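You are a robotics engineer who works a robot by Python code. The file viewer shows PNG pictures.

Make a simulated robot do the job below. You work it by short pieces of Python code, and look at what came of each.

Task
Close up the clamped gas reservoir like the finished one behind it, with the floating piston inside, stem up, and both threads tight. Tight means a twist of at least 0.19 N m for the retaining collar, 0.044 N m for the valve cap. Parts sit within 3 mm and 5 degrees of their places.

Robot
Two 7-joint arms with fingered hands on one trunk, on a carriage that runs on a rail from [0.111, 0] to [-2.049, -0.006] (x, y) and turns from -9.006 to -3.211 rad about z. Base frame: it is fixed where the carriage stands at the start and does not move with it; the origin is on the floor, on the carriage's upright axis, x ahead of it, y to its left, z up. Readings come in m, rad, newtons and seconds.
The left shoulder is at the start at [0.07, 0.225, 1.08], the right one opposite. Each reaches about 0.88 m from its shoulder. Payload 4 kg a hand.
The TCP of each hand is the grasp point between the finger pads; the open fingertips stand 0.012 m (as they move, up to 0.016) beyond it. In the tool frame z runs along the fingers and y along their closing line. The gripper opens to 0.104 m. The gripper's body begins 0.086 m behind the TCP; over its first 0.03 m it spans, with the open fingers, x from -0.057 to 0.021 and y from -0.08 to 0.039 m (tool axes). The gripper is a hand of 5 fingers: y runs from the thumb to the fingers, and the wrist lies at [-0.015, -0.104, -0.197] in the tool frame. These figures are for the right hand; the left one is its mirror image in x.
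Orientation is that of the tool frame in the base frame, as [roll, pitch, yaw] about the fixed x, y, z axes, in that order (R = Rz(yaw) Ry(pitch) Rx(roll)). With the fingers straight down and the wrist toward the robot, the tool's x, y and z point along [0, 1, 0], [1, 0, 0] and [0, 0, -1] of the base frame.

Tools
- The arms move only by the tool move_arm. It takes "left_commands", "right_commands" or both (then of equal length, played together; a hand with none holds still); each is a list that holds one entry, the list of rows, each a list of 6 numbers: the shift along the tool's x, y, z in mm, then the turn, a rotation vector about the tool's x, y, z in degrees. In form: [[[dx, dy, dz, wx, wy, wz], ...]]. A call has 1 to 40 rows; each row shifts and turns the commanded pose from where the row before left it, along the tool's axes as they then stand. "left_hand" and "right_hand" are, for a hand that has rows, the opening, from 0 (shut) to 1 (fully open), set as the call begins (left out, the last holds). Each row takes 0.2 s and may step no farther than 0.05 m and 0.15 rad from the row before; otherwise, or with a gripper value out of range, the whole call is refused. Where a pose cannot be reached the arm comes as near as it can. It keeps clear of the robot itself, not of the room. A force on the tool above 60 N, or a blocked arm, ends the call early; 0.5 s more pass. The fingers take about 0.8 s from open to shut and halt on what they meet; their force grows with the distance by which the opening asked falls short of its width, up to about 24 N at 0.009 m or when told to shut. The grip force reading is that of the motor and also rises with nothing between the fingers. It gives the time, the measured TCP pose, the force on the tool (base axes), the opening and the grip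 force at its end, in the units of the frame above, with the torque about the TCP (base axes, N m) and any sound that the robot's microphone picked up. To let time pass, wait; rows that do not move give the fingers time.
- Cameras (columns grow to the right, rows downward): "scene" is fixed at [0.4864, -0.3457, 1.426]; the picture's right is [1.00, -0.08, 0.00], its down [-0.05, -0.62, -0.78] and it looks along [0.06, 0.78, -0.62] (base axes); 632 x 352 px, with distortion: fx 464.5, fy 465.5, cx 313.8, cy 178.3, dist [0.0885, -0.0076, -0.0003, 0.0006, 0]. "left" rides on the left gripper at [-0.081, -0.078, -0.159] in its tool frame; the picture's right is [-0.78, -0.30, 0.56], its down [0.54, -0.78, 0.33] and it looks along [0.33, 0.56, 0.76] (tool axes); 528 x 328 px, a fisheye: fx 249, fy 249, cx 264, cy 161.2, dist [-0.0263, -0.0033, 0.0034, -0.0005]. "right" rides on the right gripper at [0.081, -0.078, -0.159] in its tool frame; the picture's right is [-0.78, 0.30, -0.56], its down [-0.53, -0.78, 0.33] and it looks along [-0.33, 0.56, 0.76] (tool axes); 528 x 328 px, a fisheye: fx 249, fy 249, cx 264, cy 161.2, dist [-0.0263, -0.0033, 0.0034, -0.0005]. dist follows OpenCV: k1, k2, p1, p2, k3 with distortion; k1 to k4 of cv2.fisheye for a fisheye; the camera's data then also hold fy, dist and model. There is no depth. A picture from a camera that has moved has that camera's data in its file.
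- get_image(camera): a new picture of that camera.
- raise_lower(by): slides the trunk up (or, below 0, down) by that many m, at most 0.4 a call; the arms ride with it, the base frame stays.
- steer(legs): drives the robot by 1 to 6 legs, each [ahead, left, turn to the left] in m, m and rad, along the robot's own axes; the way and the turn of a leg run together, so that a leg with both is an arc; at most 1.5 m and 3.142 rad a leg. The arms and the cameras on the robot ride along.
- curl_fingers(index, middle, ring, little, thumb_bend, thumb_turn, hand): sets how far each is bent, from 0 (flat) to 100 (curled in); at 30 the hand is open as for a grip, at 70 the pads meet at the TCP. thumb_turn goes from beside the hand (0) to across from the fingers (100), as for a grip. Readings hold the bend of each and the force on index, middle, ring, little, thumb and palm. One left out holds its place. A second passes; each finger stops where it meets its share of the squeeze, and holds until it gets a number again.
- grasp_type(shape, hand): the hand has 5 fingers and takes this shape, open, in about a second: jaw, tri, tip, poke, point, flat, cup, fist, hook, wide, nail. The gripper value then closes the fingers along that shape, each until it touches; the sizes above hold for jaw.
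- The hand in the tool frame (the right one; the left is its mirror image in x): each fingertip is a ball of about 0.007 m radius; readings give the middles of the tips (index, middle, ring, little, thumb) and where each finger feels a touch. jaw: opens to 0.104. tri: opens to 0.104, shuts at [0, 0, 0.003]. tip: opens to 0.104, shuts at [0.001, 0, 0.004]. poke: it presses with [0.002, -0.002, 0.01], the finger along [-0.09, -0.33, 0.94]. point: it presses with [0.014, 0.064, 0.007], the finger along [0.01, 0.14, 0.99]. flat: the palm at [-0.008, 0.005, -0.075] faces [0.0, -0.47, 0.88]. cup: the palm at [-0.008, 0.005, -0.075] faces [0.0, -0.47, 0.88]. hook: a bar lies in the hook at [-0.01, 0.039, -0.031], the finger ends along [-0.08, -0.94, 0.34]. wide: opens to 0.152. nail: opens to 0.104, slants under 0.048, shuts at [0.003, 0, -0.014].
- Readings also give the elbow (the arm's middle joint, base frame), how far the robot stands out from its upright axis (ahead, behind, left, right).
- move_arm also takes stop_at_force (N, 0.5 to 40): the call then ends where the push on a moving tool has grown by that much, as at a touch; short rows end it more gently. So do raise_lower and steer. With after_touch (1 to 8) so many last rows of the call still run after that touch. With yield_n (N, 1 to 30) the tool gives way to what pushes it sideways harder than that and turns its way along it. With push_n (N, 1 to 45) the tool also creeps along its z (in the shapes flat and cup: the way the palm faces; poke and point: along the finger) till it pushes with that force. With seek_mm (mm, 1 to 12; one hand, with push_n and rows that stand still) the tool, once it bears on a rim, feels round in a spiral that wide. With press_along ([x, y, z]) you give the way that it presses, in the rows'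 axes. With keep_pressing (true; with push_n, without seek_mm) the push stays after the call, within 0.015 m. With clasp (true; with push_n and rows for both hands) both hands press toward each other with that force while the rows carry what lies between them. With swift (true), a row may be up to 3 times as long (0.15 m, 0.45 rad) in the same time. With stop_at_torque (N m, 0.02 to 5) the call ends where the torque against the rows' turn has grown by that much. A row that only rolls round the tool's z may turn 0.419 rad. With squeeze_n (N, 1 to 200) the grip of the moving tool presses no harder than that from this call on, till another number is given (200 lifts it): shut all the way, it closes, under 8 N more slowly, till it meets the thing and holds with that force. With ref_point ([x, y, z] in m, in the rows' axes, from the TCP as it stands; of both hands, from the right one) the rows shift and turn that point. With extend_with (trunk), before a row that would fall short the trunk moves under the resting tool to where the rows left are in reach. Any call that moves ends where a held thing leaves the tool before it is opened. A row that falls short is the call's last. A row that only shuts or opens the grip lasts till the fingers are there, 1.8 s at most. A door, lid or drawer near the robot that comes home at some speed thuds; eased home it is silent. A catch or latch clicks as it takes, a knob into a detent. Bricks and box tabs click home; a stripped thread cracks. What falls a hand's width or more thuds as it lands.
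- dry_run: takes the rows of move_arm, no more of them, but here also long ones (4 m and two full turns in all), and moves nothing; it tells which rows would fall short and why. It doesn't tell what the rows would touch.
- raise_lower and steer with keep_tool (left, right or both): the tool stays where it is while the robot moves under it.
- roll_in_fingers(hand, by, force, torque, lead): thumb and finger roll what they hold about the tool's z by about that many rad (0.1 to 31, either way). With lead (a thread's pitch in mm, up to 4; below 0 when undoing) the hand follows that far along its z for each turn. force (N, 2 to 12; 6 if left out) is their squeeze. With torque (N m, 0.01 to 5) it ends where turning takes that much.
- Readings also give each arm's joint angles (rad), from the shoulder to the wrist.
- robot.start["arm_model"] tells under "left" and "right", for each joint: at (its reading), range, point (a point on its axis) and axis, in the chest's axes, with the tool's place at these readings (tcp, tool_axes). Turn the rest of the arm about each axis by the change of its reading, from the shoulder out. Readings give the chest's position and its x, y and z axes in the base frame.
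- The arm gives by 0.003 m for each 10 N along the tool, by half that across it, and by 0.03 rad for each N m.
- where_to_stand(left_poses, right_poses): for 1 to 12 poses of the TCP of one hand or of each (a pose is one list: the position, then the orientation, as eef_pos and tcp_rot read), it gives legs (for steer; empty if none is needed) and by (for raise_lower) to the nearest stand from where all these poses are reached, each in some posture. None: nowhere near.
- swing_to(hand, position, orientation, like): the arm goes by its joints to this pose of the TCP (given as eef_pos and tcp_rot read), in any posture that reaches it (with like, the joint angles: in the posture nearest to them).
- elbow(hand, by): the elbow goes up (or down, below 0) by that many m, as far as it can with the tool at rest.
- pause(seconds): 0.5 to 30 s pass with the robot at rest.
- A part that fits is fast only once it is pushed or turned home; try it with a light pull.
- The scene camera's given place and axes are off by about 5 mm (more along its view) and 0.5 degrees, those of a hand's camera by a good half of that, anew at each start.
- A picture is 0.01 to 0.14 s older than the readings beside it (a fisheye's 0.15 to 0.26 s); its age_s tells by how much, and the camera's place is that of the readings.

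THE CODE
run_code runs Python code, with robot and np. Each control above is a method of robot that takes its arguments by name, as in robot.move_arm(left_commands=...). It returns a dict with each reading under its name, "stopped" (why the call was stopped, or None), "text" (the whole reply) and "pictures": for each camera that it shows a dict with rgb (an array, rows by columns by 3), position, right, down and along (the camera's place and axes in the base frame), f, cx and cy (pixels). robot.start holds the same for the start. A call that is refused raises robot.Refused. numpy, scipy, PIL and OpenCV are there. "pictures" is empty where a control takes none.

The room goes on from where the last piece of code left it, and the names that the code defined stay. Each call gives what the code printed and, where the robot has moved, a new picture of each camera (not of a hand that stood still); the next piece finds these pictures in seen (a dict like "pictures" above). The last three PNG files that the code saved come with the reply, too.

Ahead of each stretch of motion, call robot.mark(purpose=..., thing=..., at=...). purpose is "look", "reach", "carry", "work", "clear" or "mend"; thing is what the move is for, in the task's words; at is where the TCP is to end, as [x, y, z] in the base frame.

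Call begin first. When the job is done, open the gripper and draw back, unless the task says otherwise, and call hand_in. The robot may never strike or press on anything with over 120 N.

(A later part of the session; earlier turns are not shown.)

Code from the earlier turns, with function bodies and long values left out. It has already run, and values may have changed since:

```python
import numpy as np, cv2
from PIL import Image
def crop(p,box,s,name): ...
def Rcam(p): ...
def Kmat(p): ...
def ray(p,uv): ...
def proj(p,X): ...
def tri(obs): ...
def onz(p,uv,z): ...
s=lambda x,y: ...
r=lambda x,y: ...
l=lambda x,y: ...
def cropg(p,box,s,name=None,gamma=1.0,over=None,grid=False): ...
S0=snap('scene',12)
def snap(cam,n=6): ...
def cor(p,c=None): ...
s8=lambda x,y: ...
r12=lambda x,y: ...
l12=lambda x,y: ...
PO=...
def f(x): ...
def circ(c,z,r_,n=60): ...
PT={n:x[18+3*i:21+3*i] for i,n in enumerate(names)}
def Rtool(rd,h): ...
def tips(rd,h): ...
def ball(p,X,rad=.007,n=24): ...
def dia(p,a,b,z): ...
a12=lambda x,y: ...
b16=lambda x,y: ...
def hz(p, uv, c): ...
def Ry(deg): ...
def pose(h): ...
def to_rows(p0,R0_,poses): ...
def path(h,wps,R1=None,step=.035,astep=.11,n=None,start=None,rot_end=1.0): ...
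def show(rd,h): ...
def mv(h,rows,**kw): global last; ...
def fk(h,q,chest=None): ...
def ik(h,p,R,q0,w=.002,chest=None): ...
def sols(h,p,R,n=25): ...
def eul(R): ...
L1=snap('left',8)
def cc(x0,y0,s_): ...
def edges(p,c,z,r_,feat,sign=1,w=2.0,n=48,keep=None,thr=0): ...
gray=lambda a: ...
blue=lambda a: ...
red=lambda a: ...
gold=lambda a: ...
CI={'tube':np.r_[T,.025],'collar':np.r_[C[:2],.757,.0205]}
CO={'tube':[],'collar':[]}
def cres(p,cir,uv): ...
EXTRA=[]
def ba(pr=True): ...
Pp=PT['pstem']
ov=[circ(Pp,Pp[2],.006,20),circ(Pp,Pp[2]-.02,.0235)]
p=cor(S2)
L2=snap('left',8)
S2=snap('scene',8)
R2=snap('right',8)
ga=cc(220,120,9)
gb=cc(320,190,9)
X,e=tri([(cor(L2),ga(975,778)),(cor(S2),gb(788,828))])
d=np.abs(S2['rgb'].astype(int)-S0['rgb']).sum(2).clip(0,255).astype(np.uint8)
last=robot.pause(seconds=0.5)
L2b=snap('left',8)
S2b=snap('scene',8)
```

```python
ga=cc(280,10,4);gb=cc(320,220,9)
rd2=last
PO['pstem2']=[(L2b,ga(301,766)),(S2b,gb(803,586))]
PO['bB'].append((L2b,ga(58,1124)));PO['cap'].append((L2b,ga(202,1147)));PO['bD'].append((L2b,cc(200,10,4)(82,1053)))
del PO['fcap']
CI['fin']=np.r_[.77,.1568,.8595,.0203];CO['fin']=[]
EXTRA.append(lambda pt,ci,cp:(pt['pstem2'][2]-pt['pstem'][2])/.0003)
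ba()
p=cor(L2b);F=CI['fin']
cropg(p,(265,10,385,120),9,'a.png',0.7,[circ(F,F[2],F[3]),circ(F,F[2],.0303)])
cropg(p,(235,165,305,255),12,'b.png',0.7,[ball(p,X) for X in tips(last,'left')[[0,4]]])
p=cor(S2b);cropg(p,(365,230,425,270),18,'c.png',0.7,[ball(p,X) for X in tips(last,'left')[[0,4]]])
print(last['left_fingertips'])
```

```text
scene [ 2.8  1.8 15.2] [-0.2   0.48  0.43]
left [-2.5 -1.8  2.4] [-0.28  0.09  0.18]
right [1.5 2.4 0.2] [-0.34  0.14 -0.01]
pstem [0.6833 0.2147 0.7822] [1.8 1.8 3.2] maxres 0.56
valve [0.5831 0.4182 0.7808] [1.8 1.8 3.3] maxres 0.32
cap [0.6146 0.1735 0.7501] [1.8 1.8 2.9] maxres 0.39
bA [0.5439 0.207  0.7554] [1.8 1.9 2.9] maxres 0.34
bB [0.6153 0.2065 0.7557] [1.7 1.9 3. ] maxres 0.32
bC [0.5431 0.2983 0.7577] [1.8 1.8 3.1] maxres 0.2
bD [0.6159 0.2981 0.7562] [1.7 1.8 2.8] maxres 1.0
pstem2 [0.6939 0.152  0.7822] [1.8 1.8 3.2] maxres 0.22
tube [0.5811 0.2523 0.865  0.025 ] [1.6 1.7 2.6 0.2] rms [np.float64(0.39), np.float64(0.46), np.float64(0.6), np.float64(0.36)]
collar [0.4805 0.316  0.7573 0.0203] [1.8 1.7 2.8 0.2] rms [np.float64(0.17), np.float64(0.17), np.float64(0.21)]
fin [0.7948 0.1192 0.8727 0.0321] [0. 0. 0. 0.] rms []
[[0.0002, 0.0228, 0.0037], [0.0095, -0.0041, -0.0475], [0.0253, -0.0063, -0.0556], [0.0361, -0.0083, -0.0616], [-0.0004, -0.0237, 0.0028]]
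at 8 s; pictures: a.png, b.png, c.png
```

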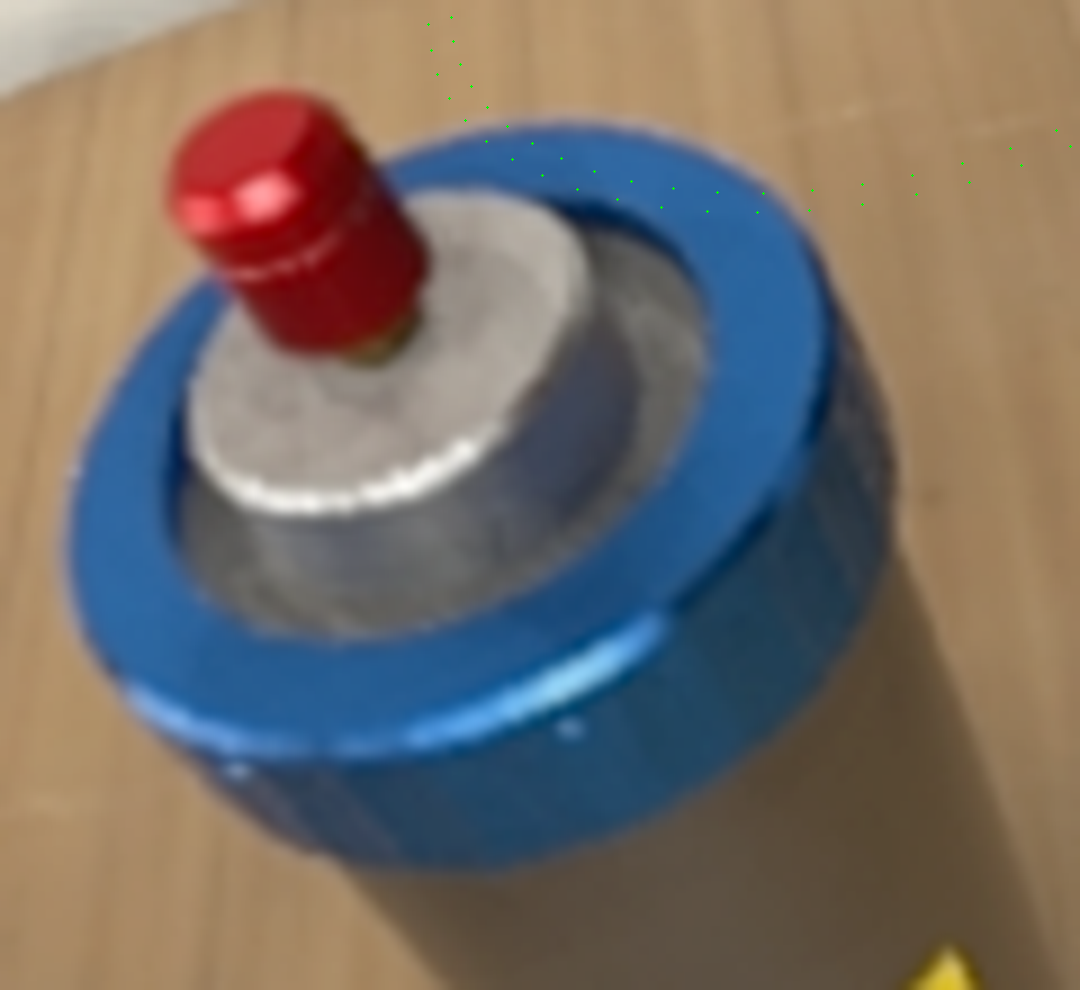

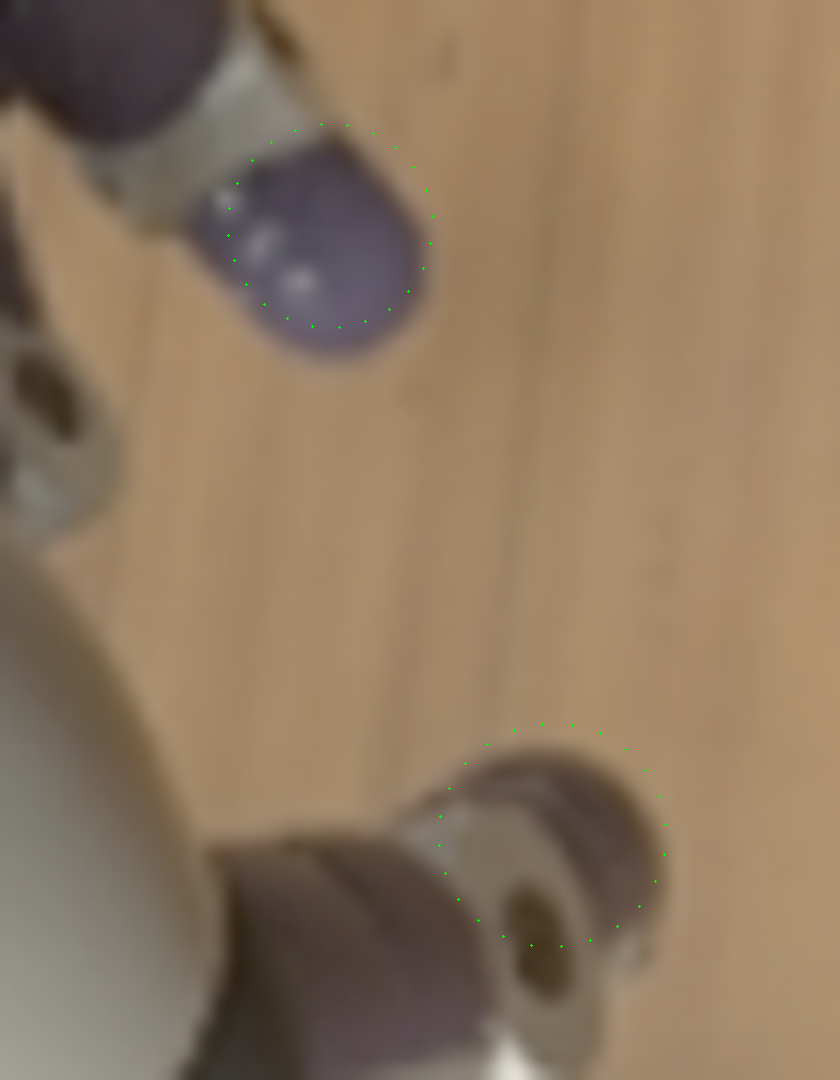

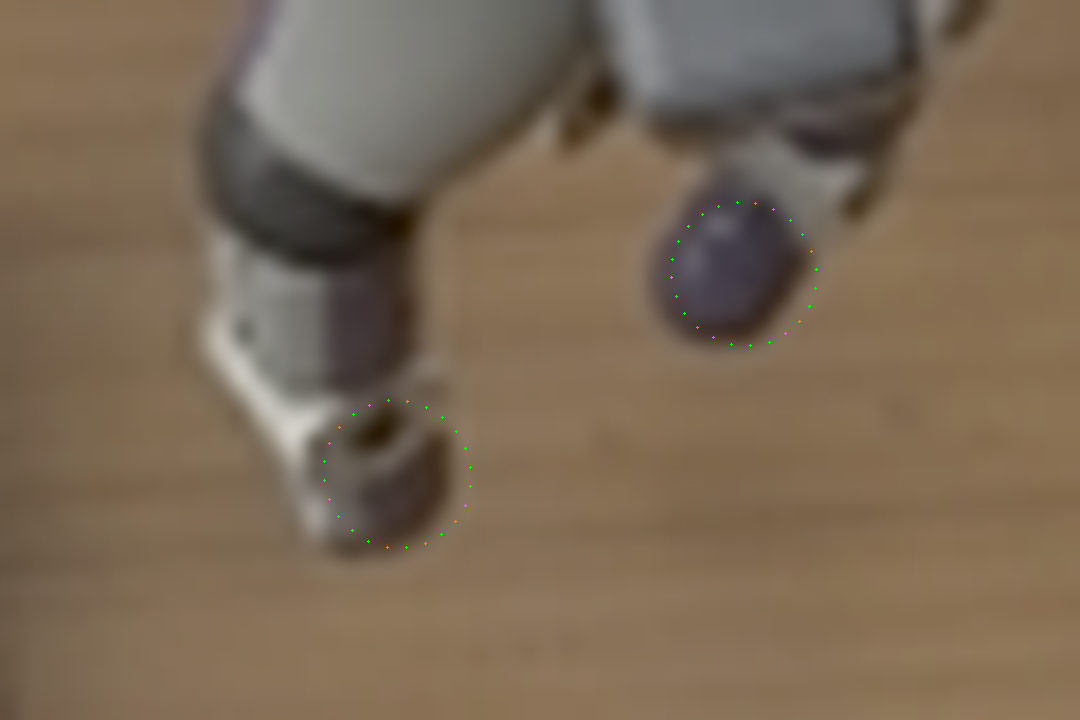

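```python
def addtip(p,rd,h,i,uv,sg):
    X=tips(rd,h)[i];EXTRA.append(lambda pt,ci,cp:(proj(cp(p),X)-np.array(uv))/sg)
ga=cc(235,165,12);gb=cc(365,230,18)
addtip(L2b,rd2,'left',0,ga(327,255),1.);addtip(L2b,rd2,'left',4,ga(550,858),1.)
addtip(S2b,rd2,'left',0,gb(722,272),.6);addtip(S2b,rd2,'left',4,gb(380,477),.6)
g=cc(265,10,9)
CI['fin']=np.r_[.769,.158,.8595,.0203]
CO['fin']=[(L2b,np.array([g(*a) for a in[(168,500),(180,565),(230,618),(300,640),(400,637),(500,605),(590,548),(660,470),(703,390),(708,310),(675,245),(610,208)]])),
 (L1,np.array([cc(345,105,10)(*a) for a in[(168,330),(190,410),(250,463),(330,478),(420,452),(485,385),(512,300),(495,215),(440,165)]])),
 (S0,np.array([cc(425,225,12)(*a) for a in[(270,260),(295,330),(370,388),(470,410),(560,385),(598,330),(580,260),(300,195)]]))]
PO['fcap']=[(L2b,g(262,160)),(L1,cc(345,105,10)(298,205)),(S0,cc(425,225,12)(465,160))];PT.pop('fcap',None)
ba()
Pp=PT['pstem2'];F=CI['fin']
rows=path('left',[(Pp[0],Pp[1],.80)],Ry(70),step=.02,rot_end=.9)
r2=path('left',[(Pp[0],Pp[1],.776)],Ry(70),start=(np.r_[Pp[:2],.80],Ry(70)))
r3=path('left',[(0.688,0.165,.86),(0.65,0.21,.915),(0.581,0.252,.915)],Ry(0),start=(np.r_[Pp[:2],.776],Ry(70)))
print(len(rows),robot.dry_run(left_commands=[rows+r2+r3])['text'])
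q,e=ik('left',np.r_[Pp[:2],.776],Ry(70),np.array(last['left_joint angles']));print(q.round(2),fk('left',q)[2].round(3))
cropg(cor(L2b),(265,10,385,120),9,'a.png',0.7,[circ(F,F[2],F[3]),circ(F,F[2],.0303),circ(F,F[2]-.016,.0303),circ(F,F[2]+.010,.014),circ(F,PT['fcap'][2],.0062),circ(F,PT['fcap'][2]-.015,.0062)])
```

```text
scene [ 3.4  1.2 11. ] [-0.18  0.51  0.42]
left [-1.7 -3.5  2.7] [-0.36 -0.1   0.24]
right [2.1 1.6 0.3] [-0.31  0.14  0.02]
pstem [0.6849 0.2151 0.7818] [0.8 1.3 1.9] maxres 0.59
valve [0.5843 0.4184 0.7814] [1.2 1.4 2.2] maxres 0.33
cap [0.616  0.1738 0.7495] [0.7 1.2 1.7] maxres 0.47
bA [0.5451 0.2074 0.7552] [0.8 1.2 1.6] maxres 0.34
bB [0.6167 0.2069 0.7553] [0.7 1.3 2. ] maxres 0.36
bC [0.5444 0.2986 0.7579] [1.  1.3 1.9] maxres 0.22
bD [0.6171 0.2986 0.7562] [0.9 1.2 1.7] maxres 1.01
pstem2 [0.6956 0.152  0.7818] [0.7 1.2 1.9] maxres 0.23
fcap [0.7725 0.1578 0.8824] [1.  1.3 1.8] maxres 0.53
tube [0.5823 0.2525 0.8653 0.025 ] [0.7 1.  1.4 0.2] rms [np.float64(0.41), np.float64(0.46), np.float64(0.63), np.float64(0.34)]
collar [0.4816 0.3162 0.7577 0.0203] [0.8 1.1 1.5 0.2] rms [np.float64(0.21), np.float64(0.17), np.float64(0.24)]
fin [0.7722 0.158  0.858  0.0213] [0.7 1.2 1.8 0.2] rms [np.float64(0.27), np.float64(0.37), np.float64(0.17)]
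9 every row is in reach
left fingertips at the last pose, as now bent (base frame): [[0.602, 0.252, 0.91], [0.576, 0.261, 0.961], [0.573, 0.277, 0.97], [0.572, 0.288, 0.976], [0.556, 0.252, 0.911]]
[ 1.3   0.16 -1.4   0.92  0.68 -1.76  1.92] [[0.07  0.155 1.083]
 [0.07  0.225 1.083]
 [0.167 0.241 1.057]
 [0.398 0.261 0.997]
 [0.486 0.206 0.986]
 [0.646 0.059 0.973]
 [0.657 0.09  0.929]]
at 8 s; pictures: scene, a.png
```

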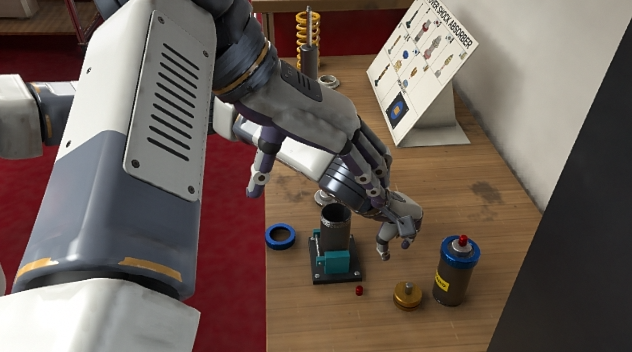

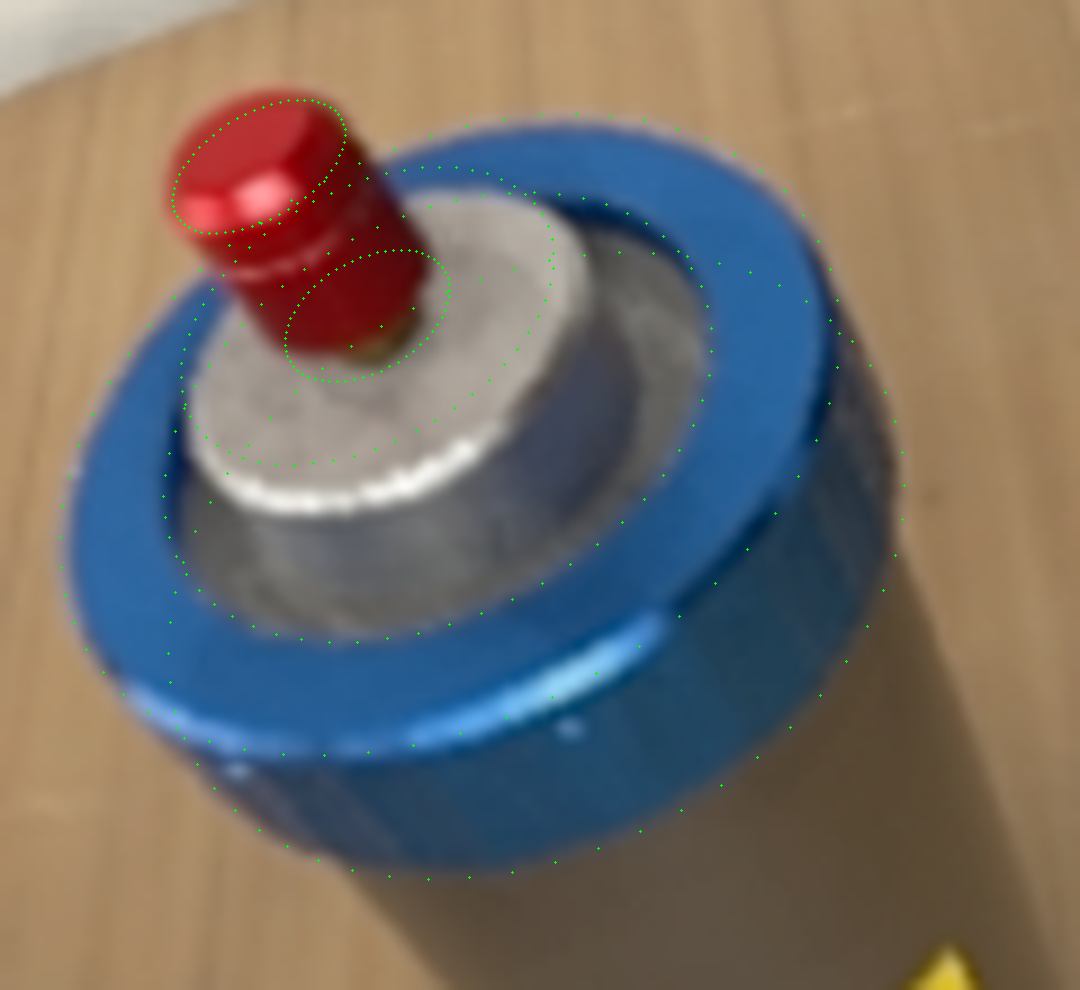

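```python
robot.mark(purpose='reach',thing='floating piston',at=[float(Pp[0]),float(Pp[1]),0.776])
mv('left',rows)
print(last['left_fingertips'],last['left_joint angles'])
L3=snap('left',8);S3=snap('scene',8);rd3=last
ov=[circ(Pp,Pp[2],.006,20),circ(Pp,Pp[2]-.02,.0235)]
p=cor(L3);cropg(p,(225,155,335,265),10,'a.png',0.7,ov+[ball(p,X) for X in tips(last,'left')[[0,4]]])
p=cor(S3);cropg(p,(350,220,480,320),9,'b.png',0.7,ov+[ball(p,X) for X in tips(last,'left')[[0,4]]])
```

```text
left t 9.8 stopped None pos [0.696, 0.1526, 0.7992] yaw 70.1 zaxis [ 0.004  0.    -1.   ] F [0.6, 0.7, -0.4] Tq [0.02, -0.02, -0.02] open 0.0316 ff [0.1, 0.0, 0.0, 0.0, 0.1, 0.1]
[[0.0002, 0.0228, 0.0037], [0.0095, -0.0041, -0.0475], [0.0253, -0.0063, -0.0556], [0.0361, -0.0083, -0.0616], [-0.0004, -0.0237, 0.0028]] [1.342, 0.178, -1.384, 0.96, 0.7, -1.805, 1.918]
at 10 s; pictures: scene, left, a.png, b.png
```

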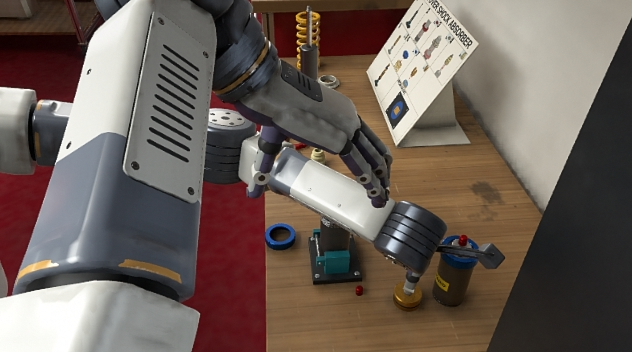

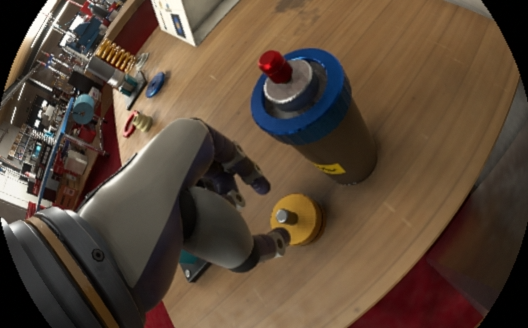

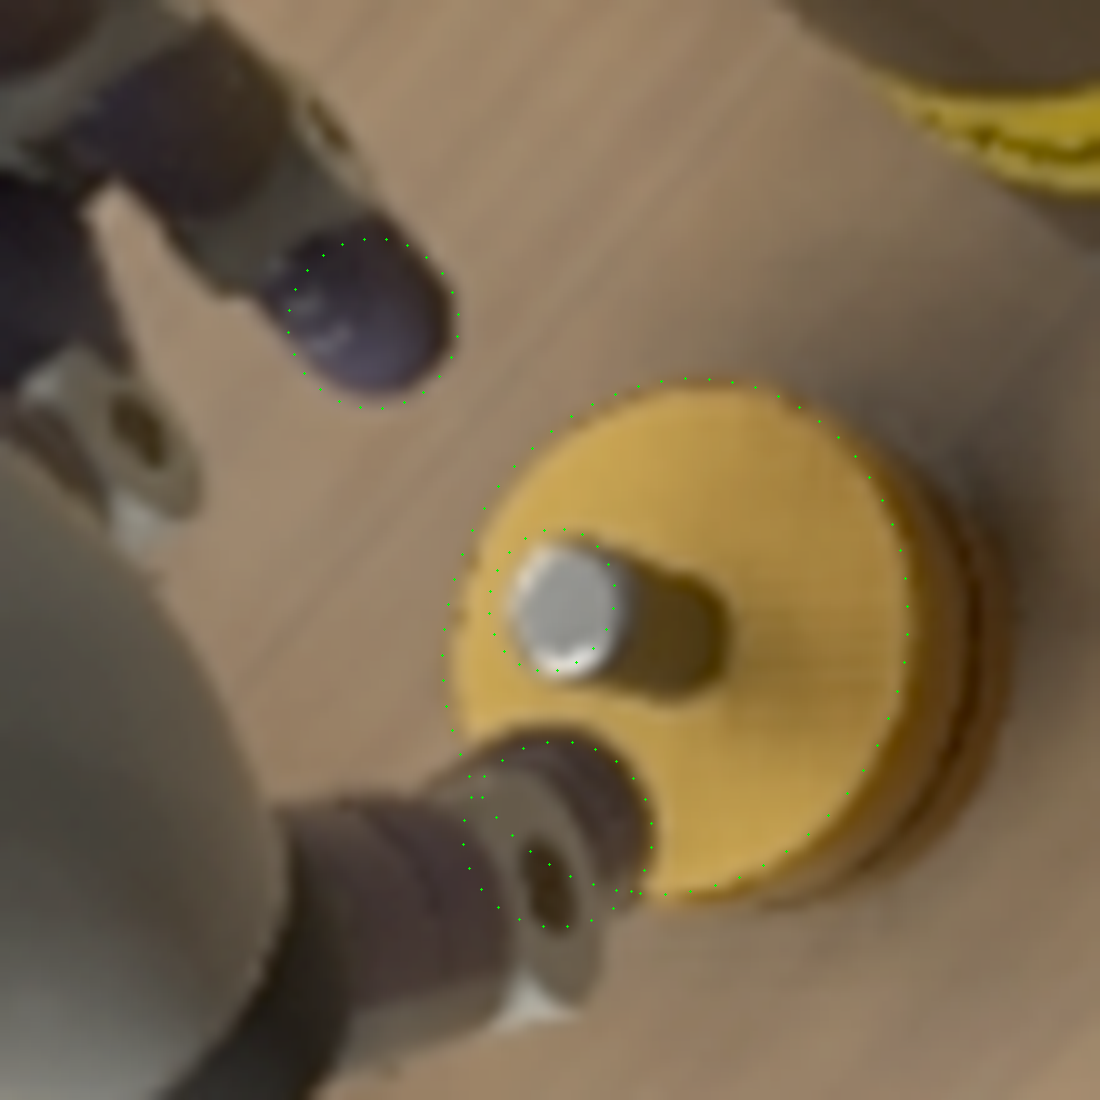

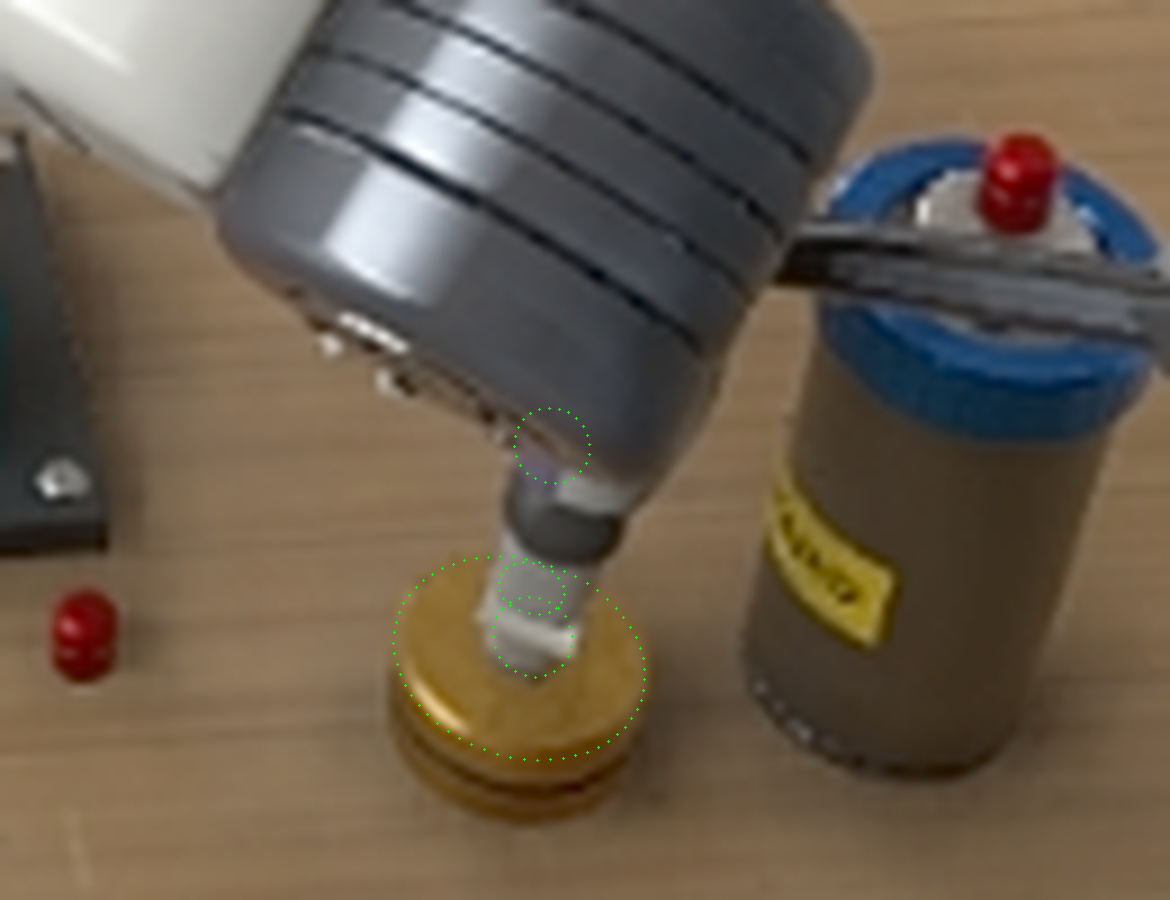

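```python
PO['pstem2'].append((L3,cc(225,155,10)(566,608)))
ba();Pp=PT['pstem2']
mv('left',path('left',[(Pp[0],Pp[1],Pp[2]-.006)],Ry(70),step=.01))
mv('left',[[0]*6],left_hand=0.0,squeeze_n=10)
print(last['text'][:900])
L4=snap('left',6);rd4=last
ov=[circ(Pp,Pp[2],.006,20),circ(Pp,Pp[2]-.02,.0235)]
p=cor(L4);cropg(p,(225,155,335,265),10,'a.png',0.7,ov+[ball(p,X) for X in tips(last,'left')[[0,4]]])
```

```text
scene [3.2 0.7 9. ] [-0.21  0.51  0.39]
left [-1.5 -4.2  1.7] [-0.41 -0.11  0.23]
right [2.8 1.6 0. ] [-0.32  0.15 -0.  ]
pstem [0.6853 0.2149 0.781 ] [0.7 0.9 1.2] maxres 0.89
valve [0.5843 0.418  0.7818] [1.2 1.3 2.1] maxres 0.36
cap [0.616  0.1732 0.7498] [0.7 0.9 1.5] maxres 0.47
bA [0.5451 0.2067 0.7556] [0.8 1.  1.5] maxres 0.36
bB [0.6167 0.2064 0.7557] [0.7 1.1 1.8] maxres 0.32
bC [0.5443 0.2981 0.7582] [1.  1.1 1.8] maxres 0.22
bD [0.6171 0.2981 0.7568] [0.8 1.1 1.5] maxres 0.96
pstem2 [0.6961 0.1515 0.781 ] [0.5 0.7 1.2] maxres 0.68
fcap [0.7727 0.157  0.8833] [0.9 1.  1.5] maxres 0.54
tube [0.5823 0.252  0.8659 0.025 ] [0.7 0.8 1.2 0.2] rms [np.float64(0.42), np.float64(0.46), np.float64(0.63), np.float64(0.33)]
collar [0.4815 0.3156 0.7581 0.0203] [0.8 0.8 1.4 0.2] rms [np.float64(0.22), np.float64(0.16), np.float64(0.24)]
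fin [0.7724 0.1573 0.8589 0.0213] [0.7 0.9 1.5 0.2] rms [np.float64(0.27), np.float64(0.36), np.float64(0.19)]
left t 11.1 stopped None pos [0.696, 0.1528, 0.7739] yaw 69.7 zaxis [-0.003  0.004 -1.   ] F [0.4, -0.3, 0.8] Tq [0.03, -0.04, -0.02] open 0.0322 ff [0.1, 0.1, 0.1, 0.0, 0.1, 0.0]
left t 11.9 stopped None pos [0.696, 0.1531, 0.7744] yaw 69.9 zaxis [-0.001 -0.    -1.   ] F [0.1, 1.5, 1.6] Tq [-0.02, 0.02, 0.01] open 0.0268 ff [3.5, 0.0, 0.0, 0.0, 2.8, 0.0]
clock: 11.9
left_eef_pos: [0.696, 0.1531, 0.7744]
left_tcp_rot: [-3.141, -0.001, 2.791]
left_ft_force: [0.1, 1.5, 1.6]
left_mean force: [0.37, 0.24, 1.07]
left_wrist_torque: [-0.02, 0.02, 0.01]
left_opening: 0.0268
left_grasp_force: 4.6
left_shape: tip
left_bend: [59.0, 93.0, 96.0, 97.0, 60.0, 100.0]
left_finger forces: [3.5, 0.0, 0.0, 0.0, 2.8, 0.0]
left_fingertips: [[0.0001, 0.0207, 0.004], [0.0089, -0.0039, -0.0476], [0.0253, -0.0063, -0.0556], [0.0359, -0.0089, -0.0631], [-0.0002, -0.0205, 0.0029]]
left_touch: [[-0.002, 0.0222, 0.0121], -, -, -, [0.0004, -0.0246, 0.012]]
left_joint angles: [1.307, 0.164, -1.391, 0.929, 0.679, -1.766, 1.92]
left_elbow: [0.3971, 0.2622, 0.9937]
right_eef_pos: [0.5201, 0.0195, 1.1213]
right_tcp_rot: [-3.141, 0.0, 1.571]
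right_ft_force: [0.1, -1.0, -0.4]
right_mean force: [0.16, 0.07, -0.16]
right_wrist_torque: [0.03, 0.03, 0.02]
right_opening: 0.1035
ri
at 12 s; pictures: scene, left, a.png
```

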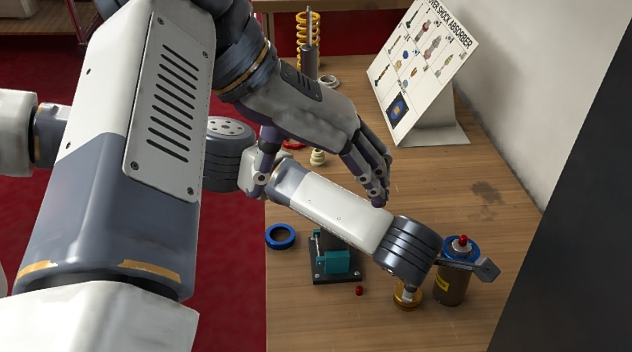

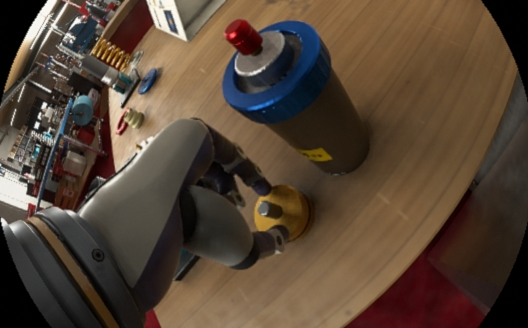

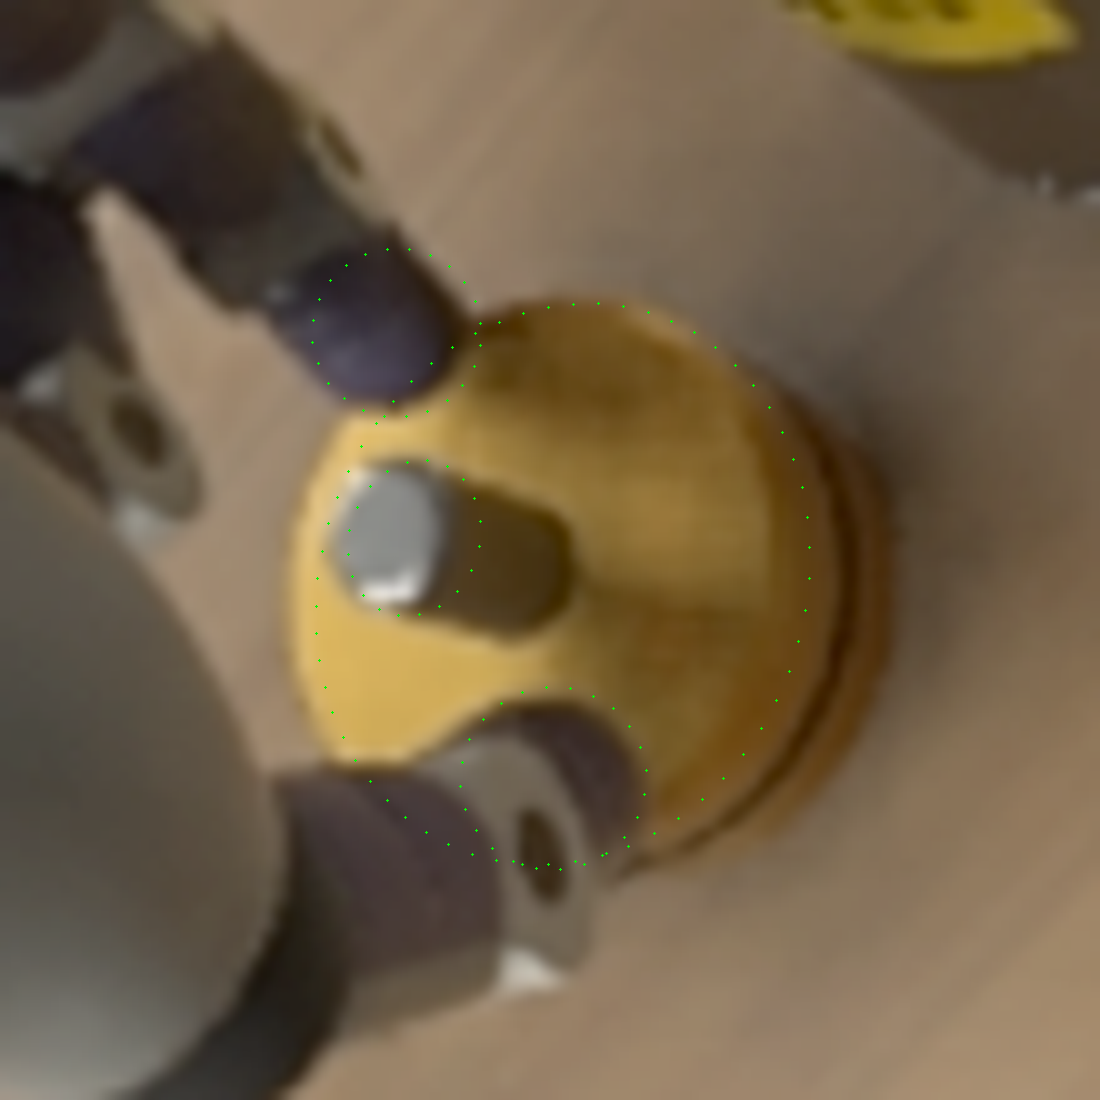

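```python
robot.mark(purpose='mend',thing='floating piston',at=[0.696,0.152,0.779])
mv('left',[[0,-0.6,-4.5,0,0,0],[0]*6,[0]*6,[0]*6],left_hand=0.0,squeeze_n=10)
print(last['left_fingertips'],last.get('left_touch'),last['left_grasp_force'])
L5=snap('left',6);rd5=last
ov=[circ(Pp,.784,.006,20),circ(Pp,.764,.0235)]
p=cor(L5);cropg(p,(225,155,335,265),10,'a.png',0.7,ov+[ball(p,X) for X in tips(last,'left')[[0,4]]])
```

```text
left t 12.8 stopped stopped in row 3 (left hand): the held thing left the tool; the commanded pose is now the measured one pos [0.6944, 0.1516, 0.7777] yaw 69.9 zaxis [-0.001 -0.    -1.   ] F [-0.4, 0.7, 1.1] Tq [0.03, 0.01, 0.01] open 0.0176 ff [4.6, 0.0, 0.0, 0.1, 4.4, 0.1]
[[-0.0014, 0.0112, 0.0029], [0.0089, -0.0029, -0.056], [0.0246, -0.0043, -0.063], [0.0365, -0.0065, -0.0681], [-0.0009, -0.0113, 0.0025]] [[-0.001, 0.0055, 0.0018], None, None, None, [-0.001, -0.0063, 0.0015]] 9.9
at 13 s; pictures: scene, left, a.png
```

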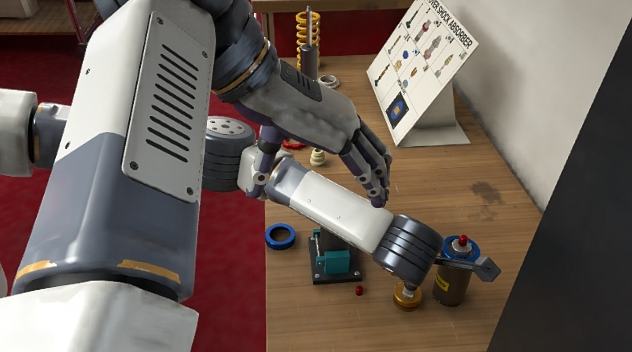

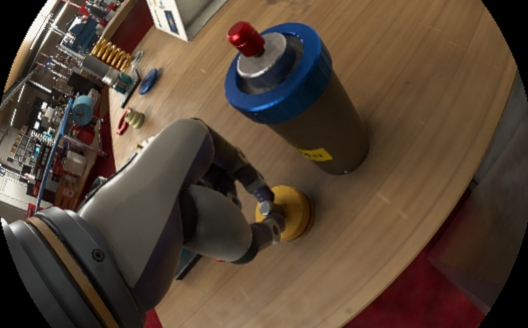

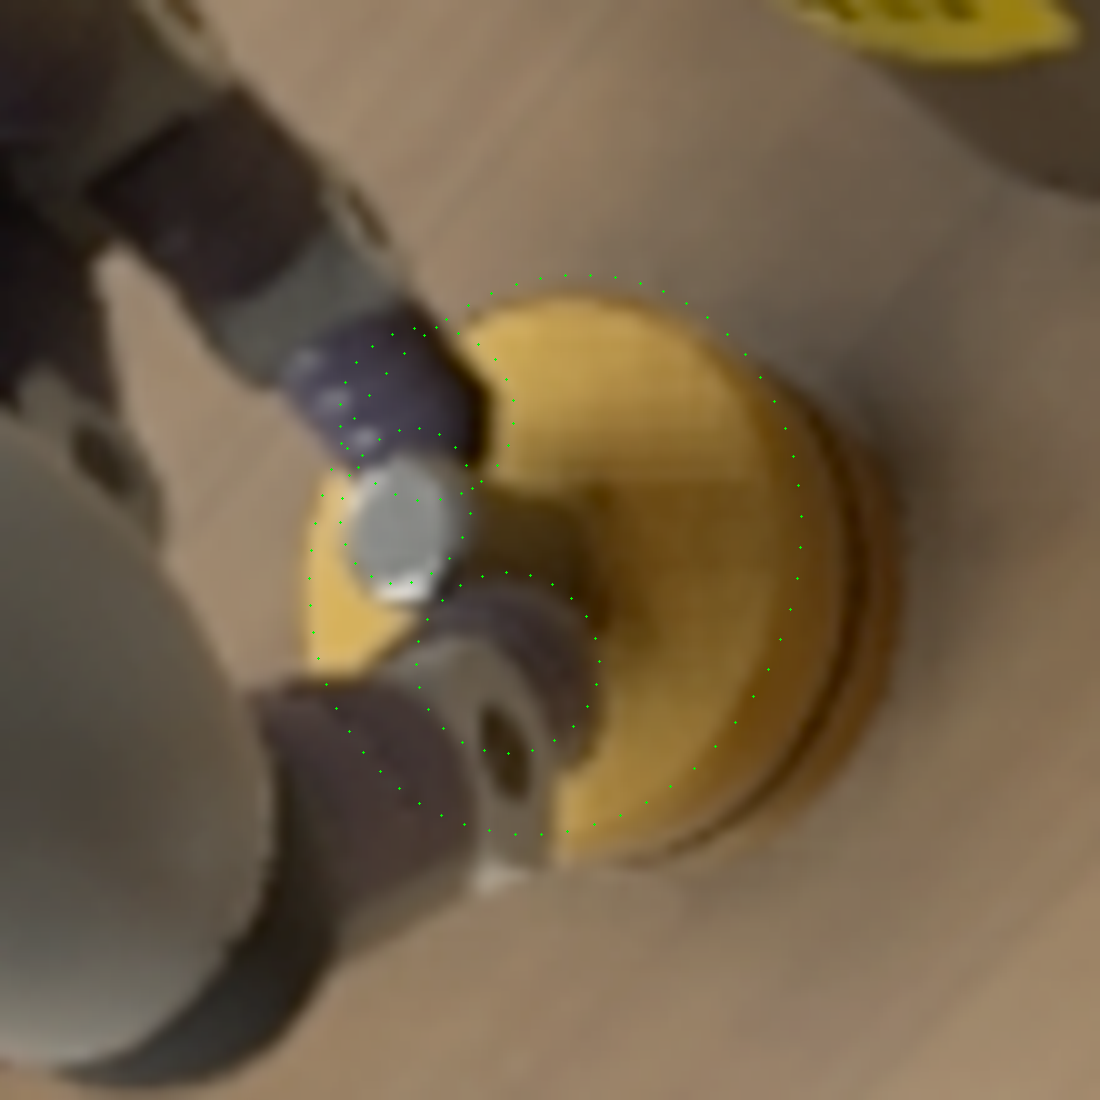

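```python
T=CI['tube']
robot.mark(purpose='carry',thing='floating piston',at=[float(T[0]),float(T[1]),0.875])
rows=path('left',[(0.692,0.154,.82),(0.675,0.172,.885),(0.635,0.208,.92),(T[0],T[1]+.001,.916)],Ry(0),step=.028)
print(len(rows),robot.dry_run(left_commands=[rows])['text'].split('\n')[0])
mv('left',rows+[[0]*6]);print(last['left_fingertips'],last.get('left_touch'),last['left_joint angles'])
L6=snap('left',8);S6=snap('scene',8);rd6=last
p0,R_=pose('left');c=p0+R_@[-.001,-.0004,0]
ov=[circ(c,p0[2]+.006,.006,20),circ(c,p0[2]-.014,.0235),circ(c,p0[2]-.034,.0235),circ(T,T[2],.0245)]
cropg(cor(L6),(230,160,350,280),9,'a.png',0.7,ov)
cropg(cor(S6),(300,155,380,245),12,'b.png',0.7,ov)
```

```text
14 every row is in reach
left t 16.2 stopped None pos [0.5824, 0.253, 0.9159] yaw -0.3 zaxis [ 0.003  0.003 -1.   ] F [-1.1, 0.4, -0.9] Tq [-0.01, -0.03, -0.03] open 0.0126 ff [7.4, 0.0, 0.0, 0.1, 7.4, 0.0]
[[-0.0011, 0.0099, 0.0029], [0.0082, -0.0024, -0.0594], [0.0246, -0.0049, -0.0653], [0.0367, -0.0059, -0.0693], [0.0005, -0.0123, 0.0024]] [[-0.0006, 0.005, 0.0032], None, None, None, [0.0002, -0.0055, 0.0025]] [1.36, 0.997, -1.218, 1.922, 1.018, -1.363, 0.895]
at 16 s; pictures: scene, left, a.png, b.png
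```

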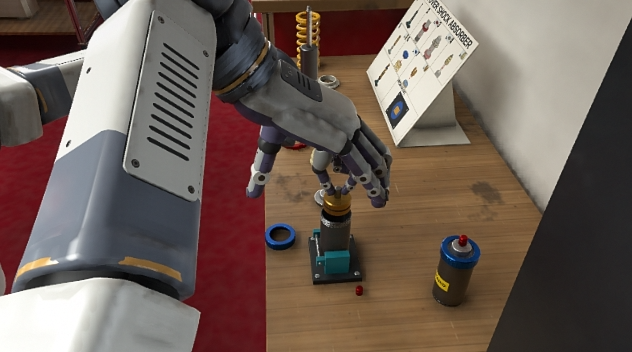

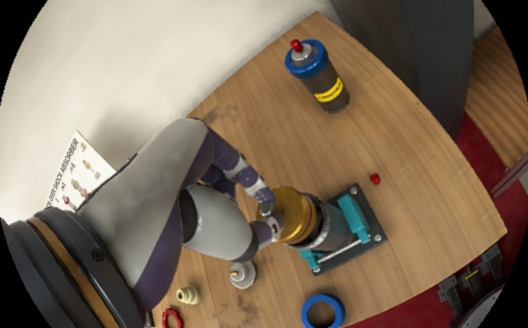

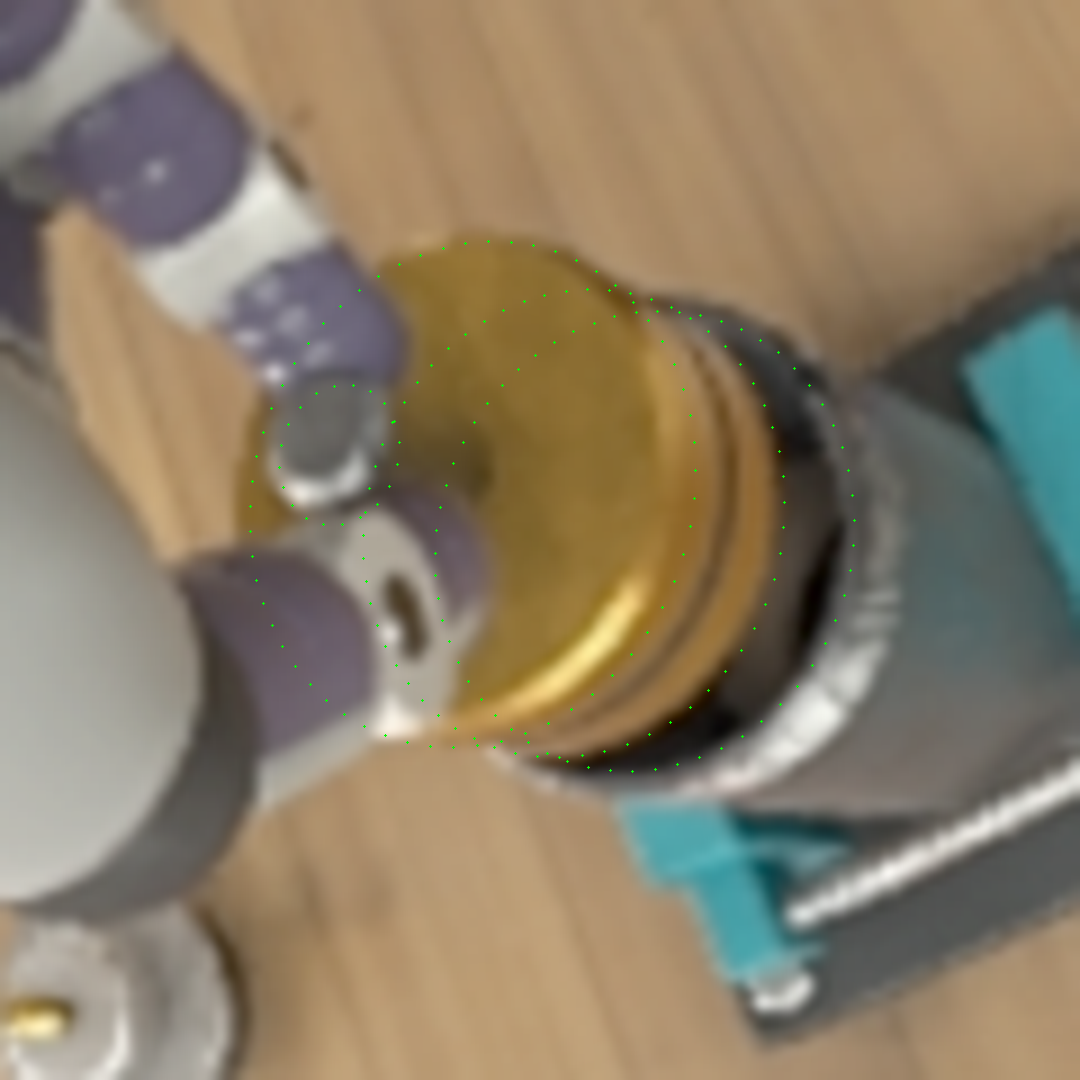

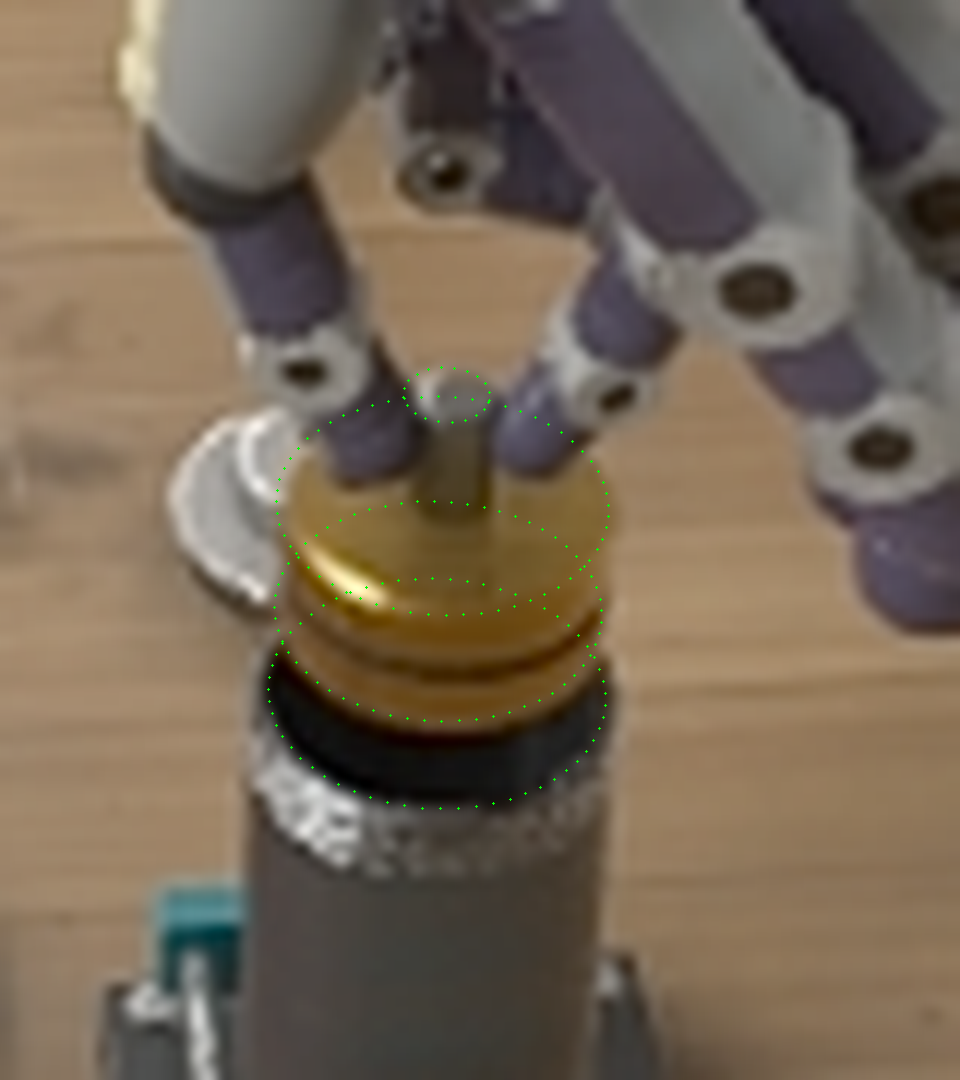

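```python
g=cc(230,160,9);gs=cc(300,155,12)
CO['tube'].append((L6,np.array([g(*a) for a in[(560,765),(630,772),(700,758),(760,712),(805,650),(836,580),(846,510),(838,440),(815,385)]])))
CO['collar'].append((L6,edges(L6,CI['collar'],*CI['collar'][2:],lambda a:a[...,2]-.5*a[...,0],1,2.5,thr=8)))
cropg(cor(L6),(290,160,400,328),7,'a.png',0.7,[PT[k] for k in('cap','bA','bB','bC')]+[circ(CI['collar'],*CI['collar'][2:])])
cropg(cor(L6),(215,245,275,305),12,'b.png',0.9,[PT['valve']])
cropg(L6,(250,175,340,260),12,'c.png',0.6)
```

```text
at 16 s; pictures: a.png, b.png, c.png
```

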